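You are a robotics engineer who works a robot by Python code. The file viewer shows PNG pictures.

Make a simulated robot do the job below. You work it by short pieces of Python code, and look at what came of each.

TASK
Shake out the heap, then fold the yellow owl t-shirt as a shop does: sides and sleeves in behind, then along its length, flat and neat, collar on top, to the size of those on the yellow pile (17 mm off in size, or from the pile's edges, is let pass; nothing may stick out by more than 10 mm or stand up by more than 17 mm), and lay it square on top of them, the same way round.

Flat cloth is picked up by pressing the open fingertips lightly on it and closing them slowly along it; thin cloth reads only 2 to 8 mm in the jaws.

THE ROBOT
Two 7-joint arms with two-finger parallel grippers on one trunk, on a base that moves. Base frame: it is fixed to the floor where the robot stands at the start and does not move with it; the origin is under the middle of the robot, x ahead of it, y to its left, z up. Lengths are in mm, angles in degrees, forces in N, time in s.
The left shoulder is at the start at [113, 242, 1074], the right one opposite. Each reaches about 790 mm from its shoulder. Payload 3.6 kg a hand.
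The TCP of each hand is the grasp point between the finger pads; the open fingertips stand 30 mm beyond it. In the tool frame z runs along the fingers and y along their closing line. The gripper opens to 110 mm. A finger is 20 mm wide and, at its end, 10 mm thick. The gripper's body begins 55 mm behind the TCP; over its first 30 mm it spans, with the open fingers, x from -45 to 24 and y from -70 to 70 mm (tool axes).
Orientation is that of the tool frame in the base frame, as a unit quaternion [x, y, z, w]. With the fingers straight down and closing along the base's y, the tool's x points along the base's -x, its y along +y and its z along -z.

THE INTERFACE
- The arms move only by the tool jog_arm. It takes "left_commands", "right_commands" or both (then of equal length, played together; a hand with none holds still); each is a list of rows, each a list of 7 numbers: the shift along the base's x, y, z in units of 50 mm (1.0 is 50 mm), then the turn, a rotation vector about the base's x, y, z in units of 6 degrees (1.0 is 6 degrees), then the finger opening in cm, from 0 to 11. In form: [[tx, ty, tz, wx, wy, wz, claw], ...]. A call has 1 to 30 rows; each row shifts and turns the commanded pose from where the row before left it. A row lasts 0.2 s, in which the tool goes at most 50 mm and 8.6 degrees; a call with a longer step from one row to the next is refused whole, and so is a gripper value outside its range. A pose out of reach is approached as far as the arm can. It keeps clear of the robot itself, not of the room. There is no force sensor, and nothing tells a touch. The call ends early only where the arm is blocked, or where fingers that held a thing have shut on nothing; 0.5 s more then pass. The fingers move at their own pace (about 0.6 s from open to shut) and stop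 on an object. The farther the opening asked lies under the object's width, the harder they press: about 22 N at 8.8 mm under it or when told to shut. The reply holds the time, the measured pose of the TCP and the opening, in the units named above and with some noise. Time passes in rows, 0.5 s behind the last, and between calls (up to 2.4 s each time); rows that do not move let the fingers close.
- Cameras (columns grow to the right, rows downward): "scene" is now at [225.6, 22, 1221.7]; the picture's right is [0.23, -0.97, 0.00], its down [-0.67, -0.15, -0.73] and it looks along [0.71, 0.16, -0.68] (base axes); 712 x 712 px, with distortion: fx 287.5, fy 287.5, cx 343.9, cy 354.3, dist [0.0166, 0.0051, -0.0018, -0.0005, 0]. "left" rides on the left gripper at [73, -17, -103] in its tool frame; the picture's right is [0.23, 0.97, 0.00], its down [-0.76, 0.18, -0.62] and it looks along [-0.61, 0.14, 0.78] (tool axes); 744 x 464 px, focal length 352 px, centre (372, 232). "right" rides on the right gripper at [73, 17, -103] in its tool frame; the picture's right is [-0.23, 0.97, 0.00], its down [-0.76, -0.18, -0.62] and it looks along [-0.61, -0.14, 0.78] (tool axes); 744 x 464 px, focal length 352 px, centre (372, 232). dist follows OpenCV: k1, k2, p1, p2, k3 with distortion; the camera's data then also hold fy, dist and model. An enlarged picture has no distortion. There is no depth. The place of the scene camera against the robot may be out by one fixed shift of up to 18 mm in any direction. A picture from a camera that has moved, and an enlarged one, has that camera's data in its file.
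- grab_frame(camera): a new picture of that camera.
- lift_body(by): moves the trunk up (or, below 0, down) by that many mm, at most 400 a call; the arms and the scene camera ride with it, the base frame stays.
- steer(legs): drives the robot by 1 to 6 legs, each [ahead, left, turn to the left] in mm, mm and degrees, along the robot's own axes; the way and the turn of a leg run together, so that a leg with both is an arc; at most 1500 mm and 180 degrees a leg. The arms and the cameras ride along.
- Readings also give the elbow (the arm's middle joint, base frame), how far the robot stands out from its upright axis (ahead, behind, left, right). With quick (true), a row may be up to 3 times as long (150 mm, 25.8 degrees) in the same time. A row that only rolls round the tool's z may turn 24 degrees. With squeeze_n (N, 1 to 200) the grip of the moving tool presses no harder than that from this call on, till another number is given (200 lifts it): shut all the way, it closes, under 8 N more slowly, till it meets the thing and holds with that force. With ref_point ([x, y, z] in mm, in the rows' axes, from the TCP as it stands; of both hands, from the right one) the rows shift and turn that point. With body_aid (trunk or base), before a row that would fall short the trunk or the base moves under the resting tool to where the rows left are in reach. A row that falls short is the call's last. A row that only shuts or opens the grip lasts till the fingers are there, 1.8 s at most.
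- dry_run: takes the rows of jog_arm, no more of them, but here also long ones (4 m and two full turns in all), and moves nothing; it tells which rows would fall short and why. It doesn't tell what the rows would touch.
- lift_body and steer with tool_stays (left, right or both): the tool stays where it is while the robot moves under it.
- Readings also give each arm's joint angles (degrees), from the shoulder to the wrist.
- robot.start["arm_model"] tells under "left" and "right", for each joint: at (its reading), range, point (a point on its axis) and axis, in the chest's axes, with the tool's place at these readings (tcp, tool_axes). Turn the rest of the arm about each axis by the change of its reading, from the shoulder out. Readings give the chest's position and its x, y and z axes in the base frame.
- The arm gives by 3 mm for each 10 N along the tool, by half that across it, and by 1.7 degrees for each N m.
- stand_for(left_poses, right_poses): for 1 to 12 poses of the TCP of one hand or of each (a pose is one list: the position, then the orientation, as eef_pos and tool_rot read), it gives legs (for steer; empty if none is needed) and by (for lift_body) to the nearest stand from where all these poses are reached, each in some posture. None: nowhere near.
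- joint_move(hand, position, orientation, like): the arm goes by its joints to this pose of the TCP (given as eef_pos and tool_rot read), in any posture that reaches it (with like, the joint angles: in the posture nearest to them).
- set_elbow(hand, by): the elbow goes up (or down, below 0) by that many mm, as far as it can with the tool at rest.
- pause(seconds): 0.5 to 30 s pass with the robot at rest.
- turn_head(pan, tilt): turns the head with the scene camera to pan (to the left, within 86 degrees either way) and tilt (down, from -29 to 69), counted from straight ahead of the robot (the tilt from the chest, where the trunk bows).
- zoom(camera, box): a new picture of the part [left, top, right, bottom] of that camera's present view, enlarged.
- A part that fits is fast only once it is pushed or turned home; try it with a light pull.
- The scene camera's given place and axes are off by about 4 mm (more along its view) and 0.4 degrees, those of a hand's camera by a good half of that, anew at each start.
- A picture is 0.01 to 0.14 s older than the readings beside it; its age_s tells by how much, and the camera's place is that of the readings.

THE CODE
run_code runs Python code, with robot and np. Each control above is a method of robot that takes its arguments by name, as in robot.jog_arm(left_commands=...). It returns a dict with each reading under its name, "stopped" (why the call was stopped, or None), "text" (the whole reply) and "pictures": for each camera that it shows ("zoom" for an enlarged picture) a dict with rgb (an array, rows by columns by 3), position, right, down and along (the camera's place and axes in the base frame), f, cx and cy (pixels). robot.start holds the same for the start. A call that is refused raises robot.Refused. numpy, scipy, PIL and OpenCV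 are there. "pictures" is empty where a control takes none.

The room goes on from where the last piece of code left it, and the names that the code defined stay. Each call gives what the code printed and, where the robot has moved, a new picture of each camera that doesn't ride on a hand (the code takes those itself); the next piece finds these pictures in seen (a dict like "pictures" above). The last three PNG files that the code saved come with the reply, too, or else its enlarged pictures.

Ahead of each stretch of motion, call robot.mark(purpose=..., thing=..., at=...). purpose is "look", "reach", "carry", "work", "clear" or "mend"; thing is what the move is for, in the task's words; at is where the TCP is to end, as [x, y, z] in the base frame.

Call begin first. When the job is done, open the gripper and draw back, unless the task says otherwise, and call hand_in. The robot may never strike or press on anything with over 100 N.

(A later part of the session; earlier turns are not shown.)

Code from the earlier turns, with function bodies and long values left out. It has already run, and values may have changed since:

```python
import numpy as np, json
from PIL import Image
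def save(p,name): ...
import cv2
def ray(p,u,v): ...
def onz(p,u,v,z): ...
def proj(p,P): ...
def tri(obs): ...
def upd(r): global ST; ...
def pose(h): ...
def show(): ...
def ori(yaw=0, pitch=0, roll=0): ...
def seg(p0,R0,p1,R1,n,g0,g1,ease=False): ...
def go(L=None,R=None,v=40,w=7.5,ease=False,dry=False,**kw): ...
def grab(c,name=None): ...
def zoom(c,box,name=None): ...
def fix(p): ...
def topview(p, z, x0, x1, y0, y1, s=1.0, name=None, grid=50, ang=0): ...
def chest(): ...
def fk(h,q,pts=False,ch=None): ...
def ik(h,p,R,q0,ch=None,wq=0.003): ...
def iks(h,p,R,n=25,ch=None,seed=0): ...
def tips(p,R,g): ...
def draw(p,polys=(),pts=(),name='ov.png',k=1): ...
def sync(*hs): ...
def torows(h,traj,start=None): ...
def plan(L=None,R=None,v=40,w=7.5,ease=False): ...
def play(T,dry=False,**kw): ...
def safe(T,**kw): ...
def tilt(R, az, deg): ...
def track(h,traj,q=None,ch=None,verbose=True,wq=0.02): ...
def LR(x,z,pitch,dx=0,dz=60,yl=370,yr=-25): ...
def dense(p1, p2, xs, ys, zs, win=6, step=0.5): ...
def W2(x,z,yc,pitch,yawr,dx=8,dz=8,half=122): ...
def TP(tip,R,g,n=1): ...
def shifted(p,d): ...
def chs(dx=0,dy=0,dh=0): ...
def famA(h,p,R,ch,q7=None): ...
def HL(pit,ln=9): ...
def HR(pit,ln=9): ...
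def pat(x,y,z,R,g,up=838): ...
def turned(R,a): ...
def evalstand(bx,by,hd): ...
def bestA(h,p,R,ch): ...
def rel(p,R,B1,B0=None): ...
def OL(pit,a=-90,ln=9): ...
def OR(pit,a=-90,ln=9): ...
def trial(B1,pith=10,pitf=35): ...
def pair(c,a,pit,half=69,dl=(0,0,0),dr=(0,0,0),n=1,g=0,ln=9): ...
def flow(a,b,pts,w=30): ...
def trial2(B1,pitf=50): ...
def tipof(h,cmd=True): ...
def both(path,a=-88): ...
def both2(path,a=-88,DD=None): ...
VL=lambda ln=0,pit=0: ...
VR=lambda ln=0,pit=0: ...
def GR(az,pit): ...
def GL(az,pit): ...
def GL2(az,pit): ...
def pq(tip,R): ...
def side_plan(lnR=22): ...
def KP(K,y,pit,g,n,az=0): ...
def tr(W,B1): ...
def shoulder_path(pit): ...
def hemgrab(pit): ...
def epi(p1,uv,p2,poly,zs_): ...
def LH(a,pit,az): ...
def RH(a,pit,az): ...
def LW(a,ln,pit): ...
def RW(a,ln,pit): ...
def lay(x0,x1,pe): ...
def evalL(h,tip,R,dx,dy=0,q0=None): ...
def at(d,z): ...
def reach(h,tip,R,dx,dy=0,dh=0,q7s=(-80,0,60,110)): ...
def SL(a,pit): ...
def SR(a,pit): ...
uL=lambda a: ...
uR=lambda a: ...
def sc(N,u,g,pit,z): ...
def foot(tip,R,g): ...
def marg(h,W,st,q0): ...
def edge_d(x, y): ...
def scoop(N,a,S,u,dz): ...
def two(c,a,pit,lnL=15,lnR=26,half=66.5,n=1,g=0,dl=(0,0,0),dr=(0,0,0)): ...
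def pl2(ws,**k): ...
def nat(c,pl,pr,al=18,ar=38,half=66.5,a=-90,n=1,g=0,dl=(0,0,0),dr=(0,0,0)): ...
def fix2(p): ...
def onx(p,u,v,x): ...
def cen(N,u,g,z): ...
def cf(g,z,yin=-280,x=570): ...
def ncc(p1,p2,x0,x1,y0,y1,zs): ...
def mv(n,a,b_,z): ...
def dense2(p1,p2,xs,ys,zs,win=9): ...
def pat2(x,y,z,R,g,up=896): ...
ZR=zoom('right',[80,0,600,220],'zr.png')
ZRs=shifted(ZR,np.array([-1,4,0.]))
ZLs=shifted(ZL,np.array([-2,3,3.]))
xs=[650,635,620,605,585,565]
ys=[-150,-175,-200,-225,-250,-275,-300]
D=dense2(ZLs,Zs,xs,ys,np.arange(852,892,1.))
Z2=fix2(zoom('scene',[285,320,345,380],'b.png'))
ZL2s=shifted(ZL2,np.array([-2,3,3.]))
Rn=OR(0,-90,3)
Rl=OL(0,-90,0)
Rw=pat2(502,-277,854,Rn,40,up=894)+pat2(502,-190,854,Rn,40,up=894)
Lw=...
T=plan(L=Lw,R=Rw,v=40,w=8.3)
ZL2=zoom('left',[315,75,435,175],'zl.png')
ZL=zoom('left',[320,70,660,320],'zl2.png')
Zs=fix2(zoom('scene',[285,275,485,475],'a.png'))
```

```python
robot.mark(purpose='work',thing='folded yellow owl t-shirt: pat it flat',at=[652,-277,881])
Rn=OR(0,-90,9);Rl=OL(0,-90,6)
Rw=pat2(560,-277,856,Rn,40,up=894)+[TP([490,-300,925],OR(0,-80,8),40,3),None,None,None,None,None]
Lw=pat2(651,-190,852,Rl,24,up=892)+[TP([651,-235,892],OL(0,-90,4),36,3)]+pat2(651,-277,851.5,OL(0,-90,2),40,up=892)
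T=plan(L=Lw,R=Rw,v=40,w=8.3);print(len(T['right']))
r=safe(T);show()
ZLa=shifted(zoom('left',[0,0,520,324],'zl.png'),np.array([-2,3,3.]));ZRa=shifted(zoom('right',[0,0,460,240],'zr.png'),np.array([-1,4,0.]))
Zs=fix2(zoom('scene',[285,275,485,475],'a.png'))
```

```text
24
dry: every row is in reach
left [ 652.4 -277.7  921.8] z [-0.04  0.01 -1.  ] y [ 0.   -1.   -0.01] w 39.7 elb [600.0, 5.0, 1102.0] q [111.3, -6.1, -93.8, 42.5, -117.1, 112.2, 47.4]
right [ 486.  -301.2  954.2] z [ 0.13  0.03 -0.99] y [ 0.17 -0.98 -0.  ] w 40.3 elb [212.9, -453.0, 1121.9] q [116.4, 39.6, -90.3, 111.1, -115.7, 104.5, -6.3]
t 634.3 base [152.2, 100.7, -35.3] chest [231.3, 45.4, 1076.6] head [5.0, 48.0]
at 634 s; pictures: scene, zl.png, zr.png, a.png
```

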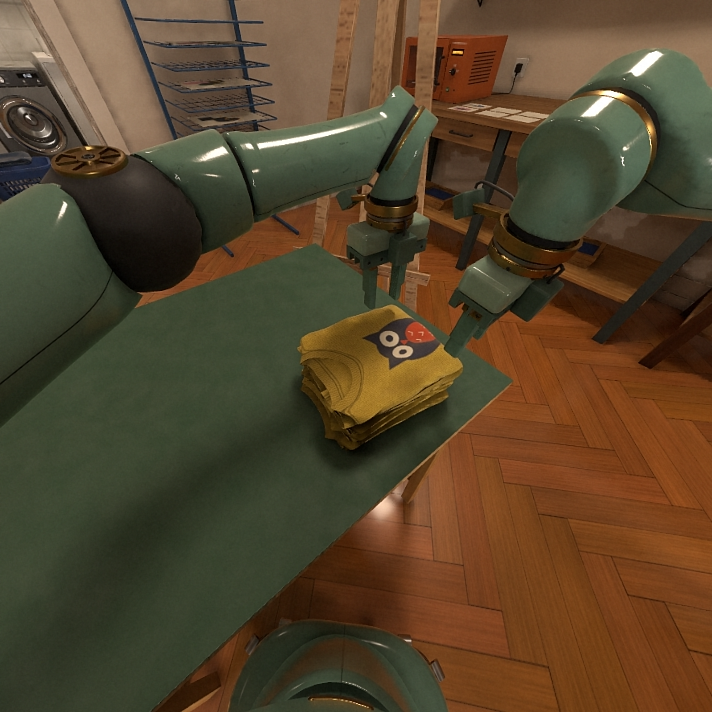

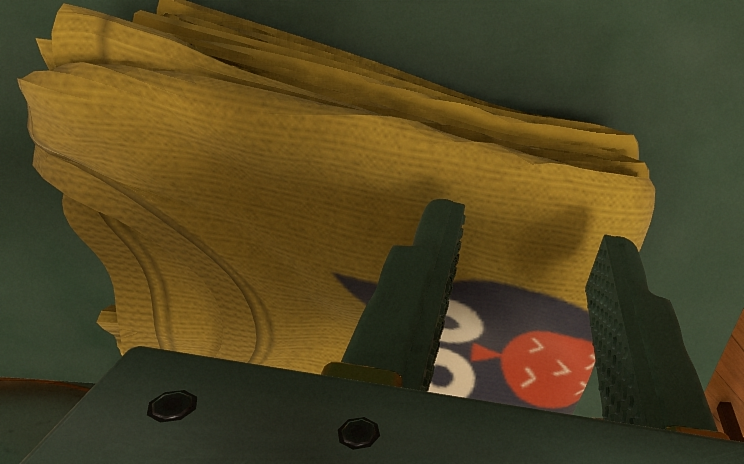

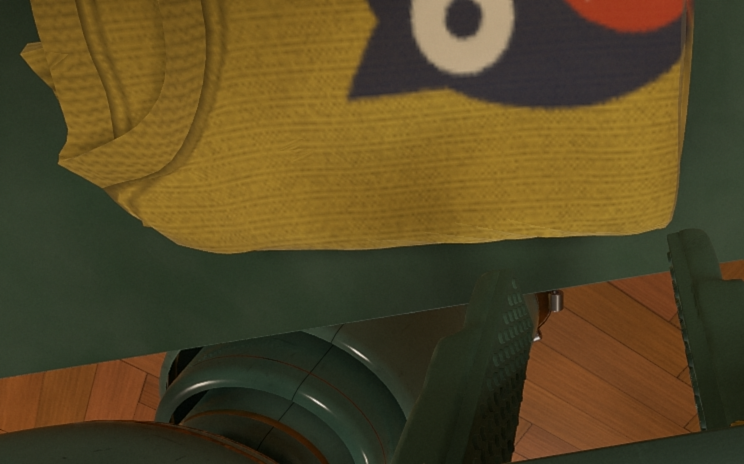

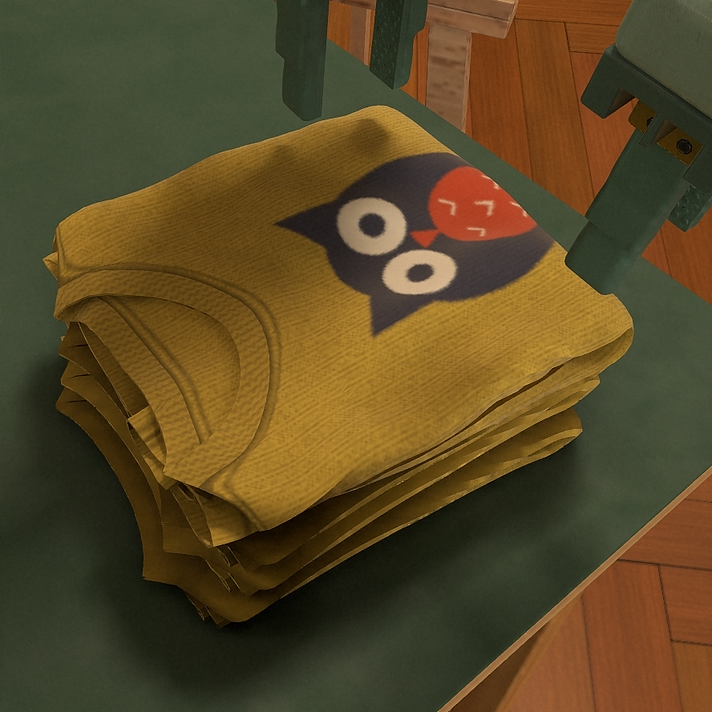

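```python
print('R/scene')
for n,a,b_ in[('near tip',(59,162),(164,473)),('neck end',(105,188),(197,489)),('near ear',(348,99),(373,336)),('near pupil',(464,17),(411,272)),('near fold corner',(668,228),(632,328)),('H flap',(21,52),(130,418))]:
    print(n,tri([(ZRa,*a),(Zs,*b_)]))
print('L/scene')
for n,a,b_ in[('far ear',(331,272),(275,223)),('far tip',(33,165),(55,314)),('far sh',(18,80),(59,222)),('chev far',(544,346),(456,203)),('chev mid',(571,371),(492,204)),('chev near',(538,376),(486,228)),('beak',(499,356),(437,231)),('H flap',(97,321),(130,418))]:
    print(n,tri([(ZLa,*a),(Zs,*b_)]))
xs=[555,540,525,510,497];ys=[-150,-175,-200,-225,-250,-275,-300]
D=dense2(ZRa,Zs,xs,ys,np.arange(852,892,1.))
for i,x in enumerate(xs): print(x,' '.join('%3d(%.1f)'%(D[i,j,1],D[i,j,0]) for j in range(len(ys))))
xs=[650,635,620,605,585];ys=[-135,-150,-175,-200,-225,-250,-275,-300]
D=dense2(ZLa,Zs,xs,ys,np.arange(852,892,1.))
for i,x in enumerate(xs): print(x,' '.join('%3d(%.1f)'%(D[i,j,1],D[i,j,0]) for j in range(len(ys))))
def withpile(p,z):
    im=topview(p,z,450,700,-350,-70,2.6,grid=20)
    P=np.array([[520,-107],[483,-133],[488,-322],[560,-327],[661,-320],[661,-131],[621,-106]],float)
    cv2.polylines(im,[np.round(np.stack([(-70-P[:,1])*2.6,(700-P[:,0])*2.6],1)).astype(np.int32)],True,(255,0,0),1,cv2.LINE_AA);return im
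Image.fromarray(np.hstack([withpile(Zs,866),np.vstack([withpile(ZLa,860)[:325],withpile(ZRa,862)[325:]])])).save('t2.png')
```

```text
R/scene
near tip (array([ 521. , -109.7,  869. ]), [2.1, 2.1])
neck end (array([ 511. , -118.1,  865.3]), [1.9, 1.9])
near ear (array([ 534.8, -216.2,  870.6]), [1.6, 1.6])
near pupil (array([ 556. , -255.2,  867.7]), [3.4, 3.4])
near fold corner (array([ 486.8, -317.7,  865.2]), [0.7, 0.7])
H flap (array([ 553.2, -111.2,  863.8]), [1.7, 1.7])
L/scene
far ear (array([ 610.5, -211.6,  875.2]), [2.2, 2.2])
far tip (array([ 622. , -107.8,  861.6]), [0.3, 0.3])
far sh (array([ 658.2, -128.1,  877.2]), [0.4, 0.4])
chev far (array([ 585.1, -297.8,  865.8]), [2.8, 2.8])
chev mid (array([ 574.9, -312.1,  867. ]), [1.9, 1.9])
chev near (array([ 565.5, -299.8,  864.9]), [2.8, 2.8])
beak (array([ 575. , -279.3,  865.7]), [1.9, 1.9])
H flap (array([ 554.7, -110. ,  865. ]), [0.4, 0.4])
555 862(0.4) 857(0.2) 884(0.3) 863(0.3) 886(0.3) 870(0.4) 876(0.3)
540 860(0.3) 863(0.6) 884(0.2) 877(0.5) 874(0.5) 870(0.4) 877(0.9)
525 855(0.1) 863(0.4) 860(0.3) 878(0.6) 873(0.8) 874(0.9) 876(0.8)
510 891(0.1) 872(0.3) 873(0.2) 864(0.3) 875(0.2) 886(0.2) 875(0.4)
497 863(0.3) 877(0.4) 865(0.3) 870(0.3) 875(0.4) 872(0.1) 875(0.4)
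650 876(0.5) 874(0.2) 875(0.3) 878(0.2) 872(0.4) 859(0.2) 869(0.4) 886(0.1)
635 870(0.6) 871(0.4) 868(0.3) 866(0.2) 877(0.2) 863(0.2) 876(0.3) 890(0.4)
620 861(0.6) 871(0.7) 874(0.1) 870(0.1) 862(0.2) 870(0.2) 872(0.5) 873(0.4)
605 869(0.3) 861(0.5) 870(0.4) 852(0.1) 874(0.6) 872(0.3) 873(0.9) 871(0.5)
585 863(0.8) 862(0.2) 871(0.5) 863(0.2) 883(0.2) 855(0.4) 861(0.2) 876(0.2)
at 634 s; pictures: t2.png
```

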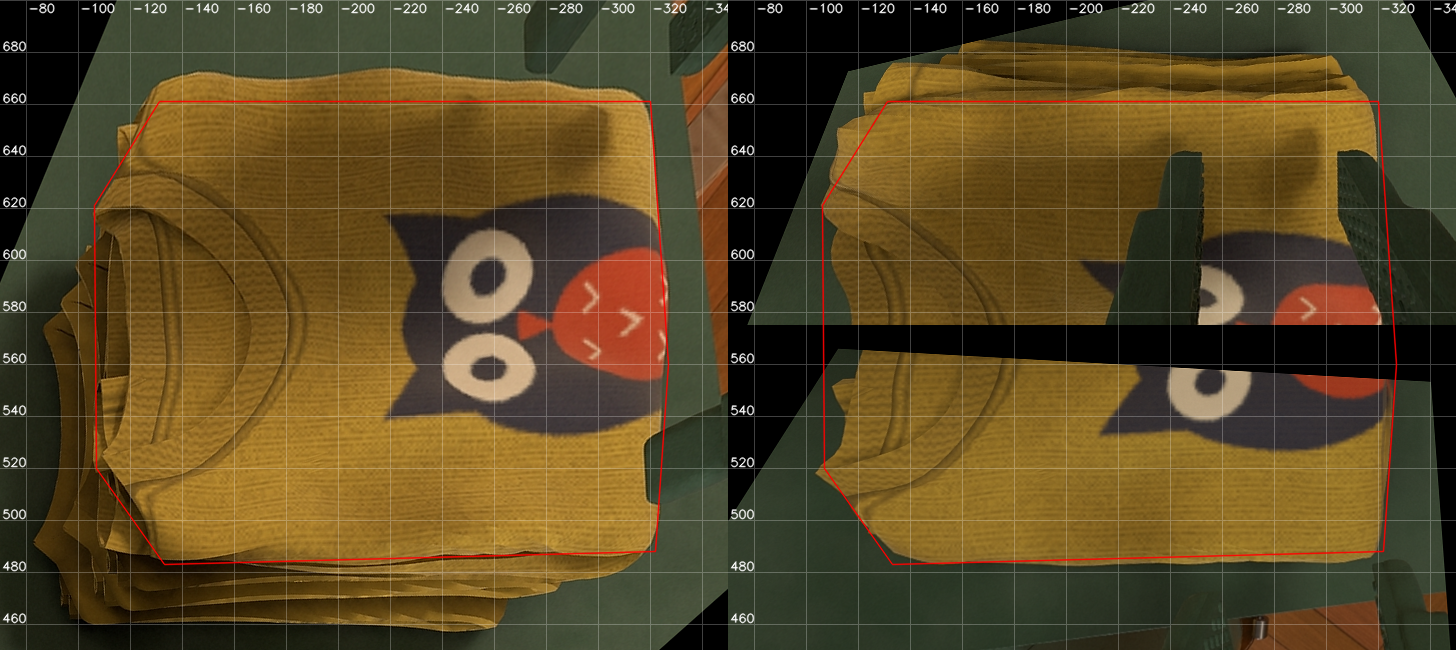

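```python
robot.mark(purpose='work',thing='far shoulder of the folded t-shirt: pat it flat',at=[649,-180,882])
Rl=OL(0,-90,4)
T=plan(L=[TP([648,-215,896],Rl,56,2)]+pat2(647,-180,852,Rl,64,up=896)+[TP([690,-135,920],OL(0,-90,8),70,3)],v=40,w=8.3)
r=safe(T);show()
ZLa=shifted(zoom('left',[300,70,660,320],'zl.png'),np.array([-2,3,3.]))
Zs=fix2(zoom('scene',[285,275,485,475],'a.png'))
Image.fromarray(withpile(Zs,866)).save('t2.png')
```

```text
dry: every row is in reach
left [ 694.3 -135.1  949.3] z [-0.14  0.01 -0.99] y [ 0.   -1.   -0.01] w 69.8 elb [686.0, 150.0, 1109.9] q [113.1, 25.2, -89.7, 78.6, -115.1, 117.3, 50.4]
right [ 485.8 -301.3  954.2] z [ 0.13  0.03 -0.99] y [ 0.17 -0.98 -0.  ] w 40.3 elb [213.1, -454.0, 1121.1] q [116.6, 39.6, -90.2, 111.2, -115.6, 104.6, -6.3]
t 637.8 base [152.2, 100.7, -35.3] chest [231.7, 44.9, 1075.5] head [5.0, 48.0]
at 638 s; pictures: scene, zl.png, a.png, t2.png
```

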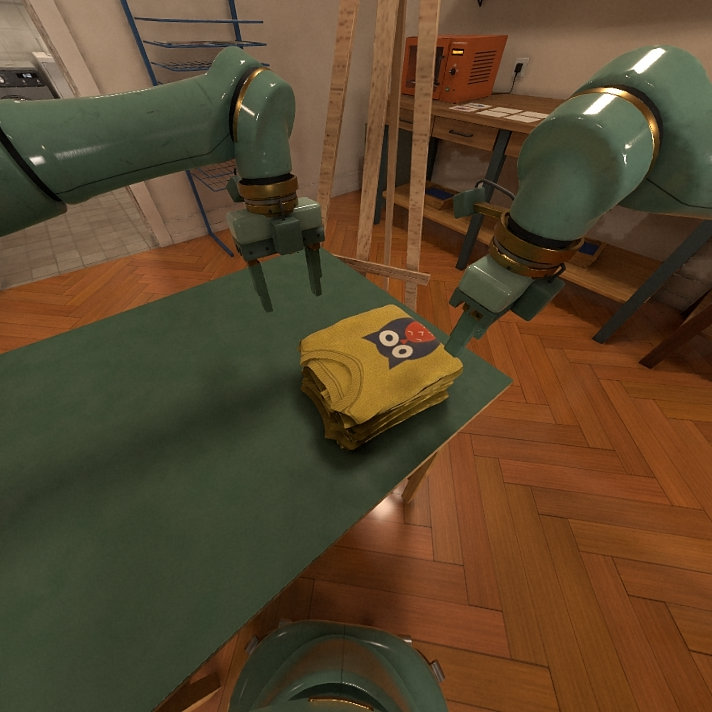

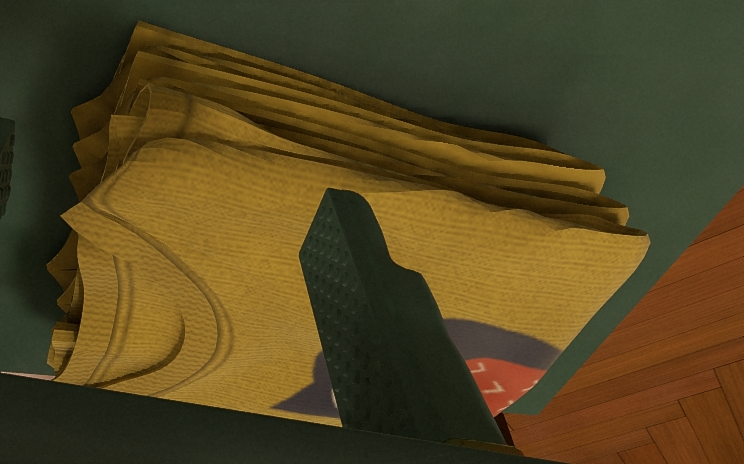

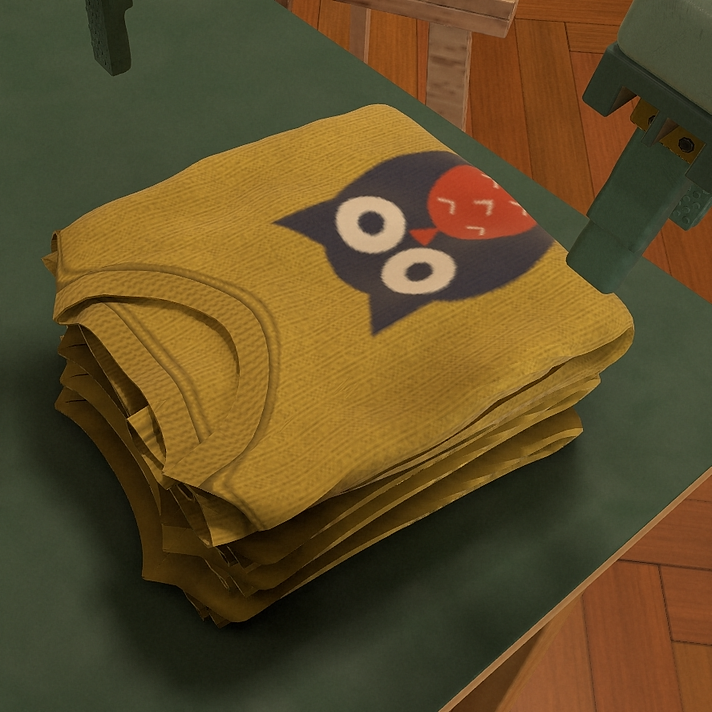

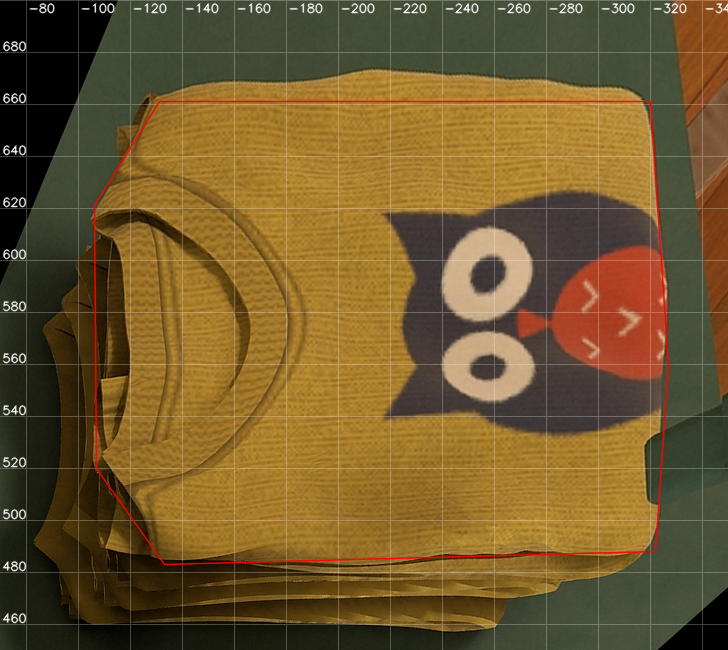

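```python
print('H corner',[onz(ZLa,150,83,z).round(0).tolist() for z in(846,852)],'C edge',[onz(ZLa,165,138,z).round(0).tolist() for z in(860,866)])
robot.mark(purpose='work',thing='far hem corner of the folded t-shirt: tuck it in',at=[670,-140,874])
Rl=OL(0,-90,0)
Lw=[TP([700,-140,878],Rl,12,4),TP([698,-140,844],Rl,12,2),TP([684,-140,844],Rl,12,2),TP([670,-140,844],Rl,12,4),TP([670,-140,844],Rl,12,2),TP([696,-140,846],Rl,12,2),TP([698,-138,880],Rl,20,2),TP([690,-135,920],OL(0,-90,8),70,3)]
r=safe(plan(L=Lw,v=40,w=8.3));show()
ZLb=shifted(zoom('left',[300,70,660,320],'zl.png'),np.array([-2,3,3.]))
Zs=fix2(zoom('scene',[285,275,485,475],'a.png'))
Image.fromarray(withpile(Zs,866)).save('t2.png')
```

```text
H corner [[673.0, -126.0, 846.0], [677.0, -126.0, 852.0]] C edge [[663.0, -134.0, 860.0], [667.0, -134.0, 866.0]]
dry: every row is in reach
left [ 694.8 -135.3  949.8] z [-0.14  0.01 -0.99] y [ 0.   -1.   -0.01] w 69.8 elb [686.0, 150.1, 1111.9] q [113.4, 25.1, -90.2, 78.6, -114.7, 116.8, 50.6]
right [ 486.  -300.9  954.3] z [ 0.13  0.03 -0.99] y [ 0.17 -0.98 -0.  ] w 40.3 elb [213.1, -454.0, 1121.1] q [116.6, 39.6, -90.2, 111.2, -115.6, 104.6, -6.3]
t 642.3 base [152.2, 100.7, -35.3] chest [231.8, 45.3, 1075.5] head [5.0, 48.0]
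at 642 s; pictures: scene, zl.png, a.png, t2.png
```

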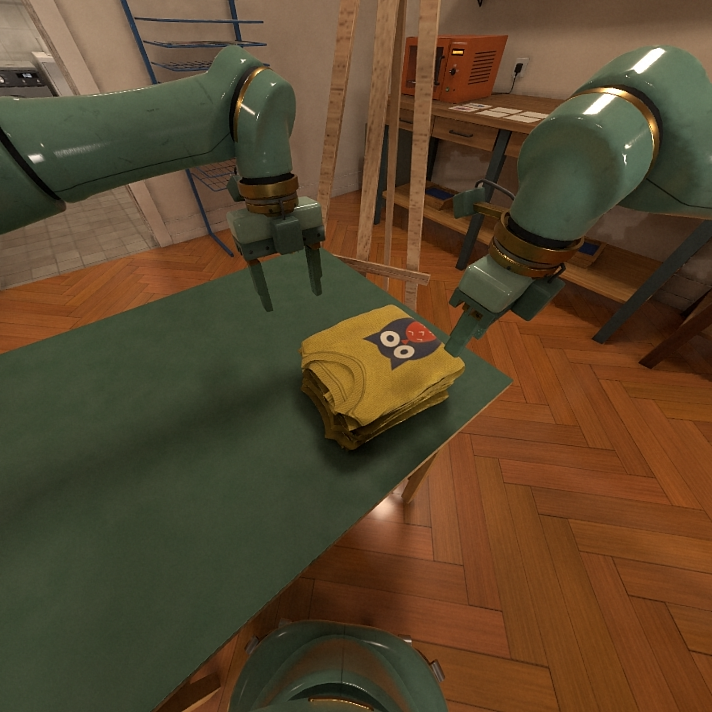

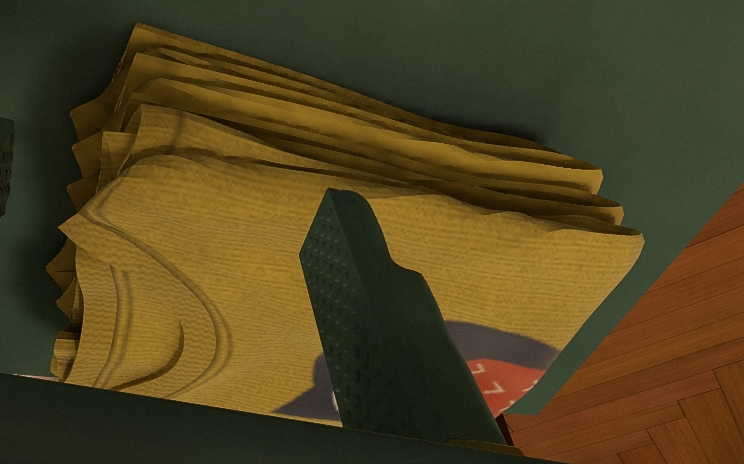

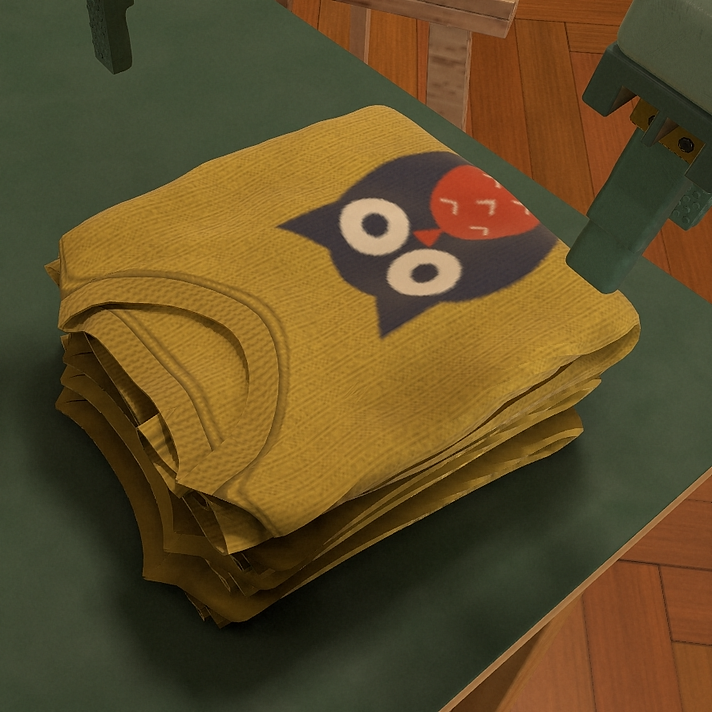

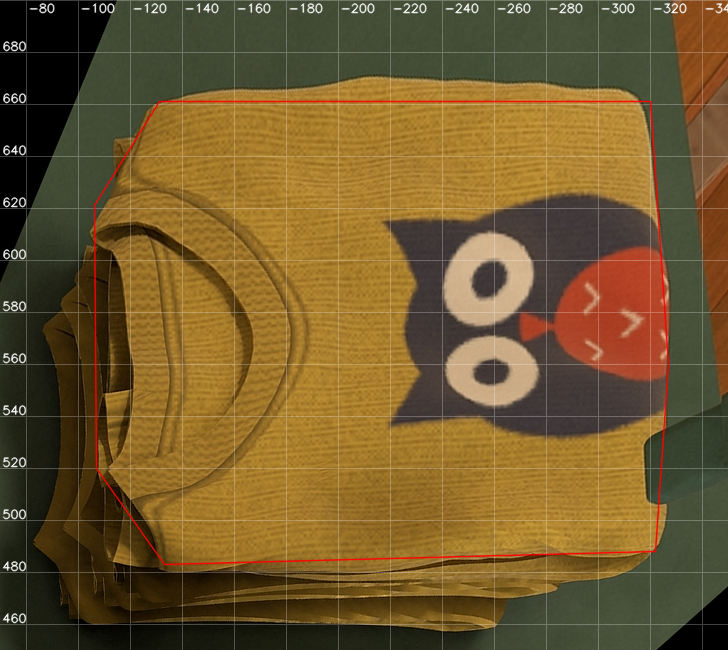

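```python
sync('left','right')
robot.mark(purpose='clear',thing='yellow owl t-shirt',at=[620,40,1000])
r=safe(plan(L=[TP([620,40,1000],OL(0,-70,8),80)],R=[TP([400,-380,1010],OR(0,-60,8),80)],v=40,ease=True))
try:
    show(r)
except Exception as e:
    print('show err',e, r if not isinstance(r,dict) else r.get('text'))
```

```text
dry: every row is in reach
show err show() takes 0 positional arguments but 1 was given t: 644.2
left_eef_pos: [623.0, 41.2, 1029.4]
left_tool_rot: [0.983, 0.171, -0.071, 0.012]
left_width: 78.7
left_joint angles: [120.4, 56.6, -78.2, 120.1, -108.3, 127.5, 78.6]
left_elbow: [681.2, 324.1, 1126.9]
right_eef_pos: [396.3, -382.4, 1039.7]
right_tool_rot: [0.964, 0.256, 0.071, -0.019]
right_width: 80.3
right_joint angles: [131.0, 58.4, -91.7, 111.6, -107.6, 117.1, -48.7]
right_elbow: [102.2, -466.0, 1151.0]
left joints allow a turn about the tool's z of: [250.0, -110.0]
right joints allow a turn about the tool's z of: [250.0, -120.0]
trunk travel left (down, up): [-189.0, 574.0]
robot x, y, heading: [152.2, 100.7, -35.3]
stands out: [540.0, 310.0, 550.0, 560.0]
chest position: [231.7, 45.0, 1075.4]
chest axes: [[0.7874, -0.5564, -0.2654], [0.5771, 0.8167, 0.0001], [0.2166, -0.1532, 0.9642]]
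head pan, tilt: [5.0, 48.0]
at 644 s; pictures: scene
```

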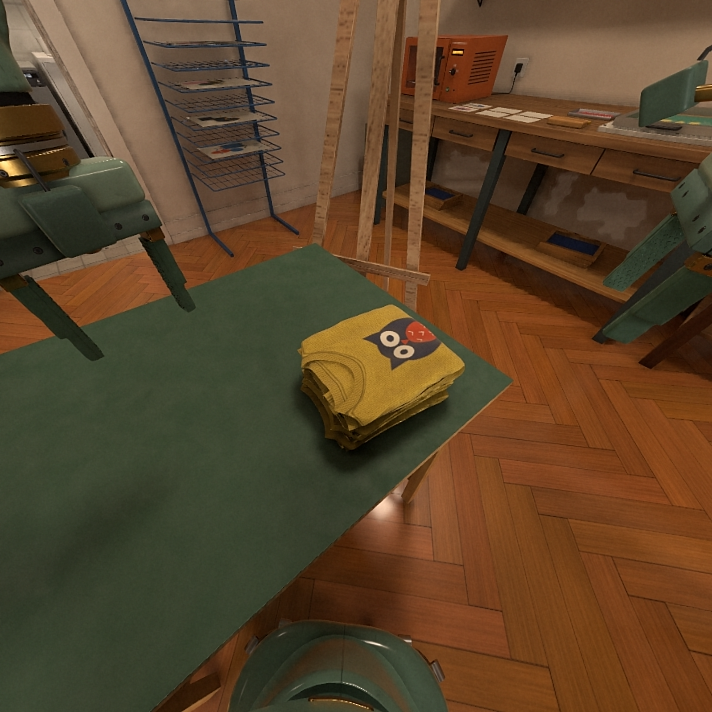

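```python
z=robot.zoom(camera='scene',box=[280,275,490,485])
from PIL import Image
Image.fromarray(z['pictures']['zoom']['rgb']).save('final.png')
```

```text
at 644 s; pictures: final.png
```

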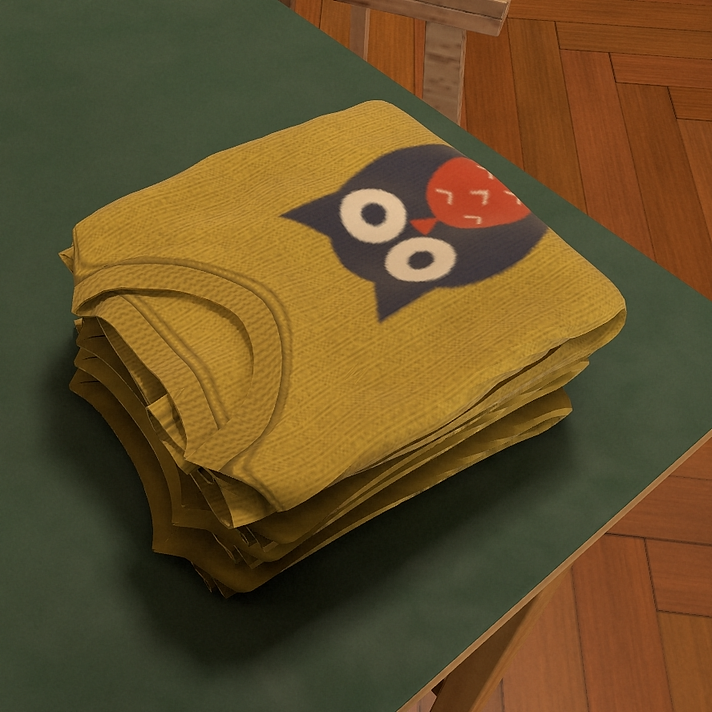

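Request:
hand_in()

```text
Handed in.
```

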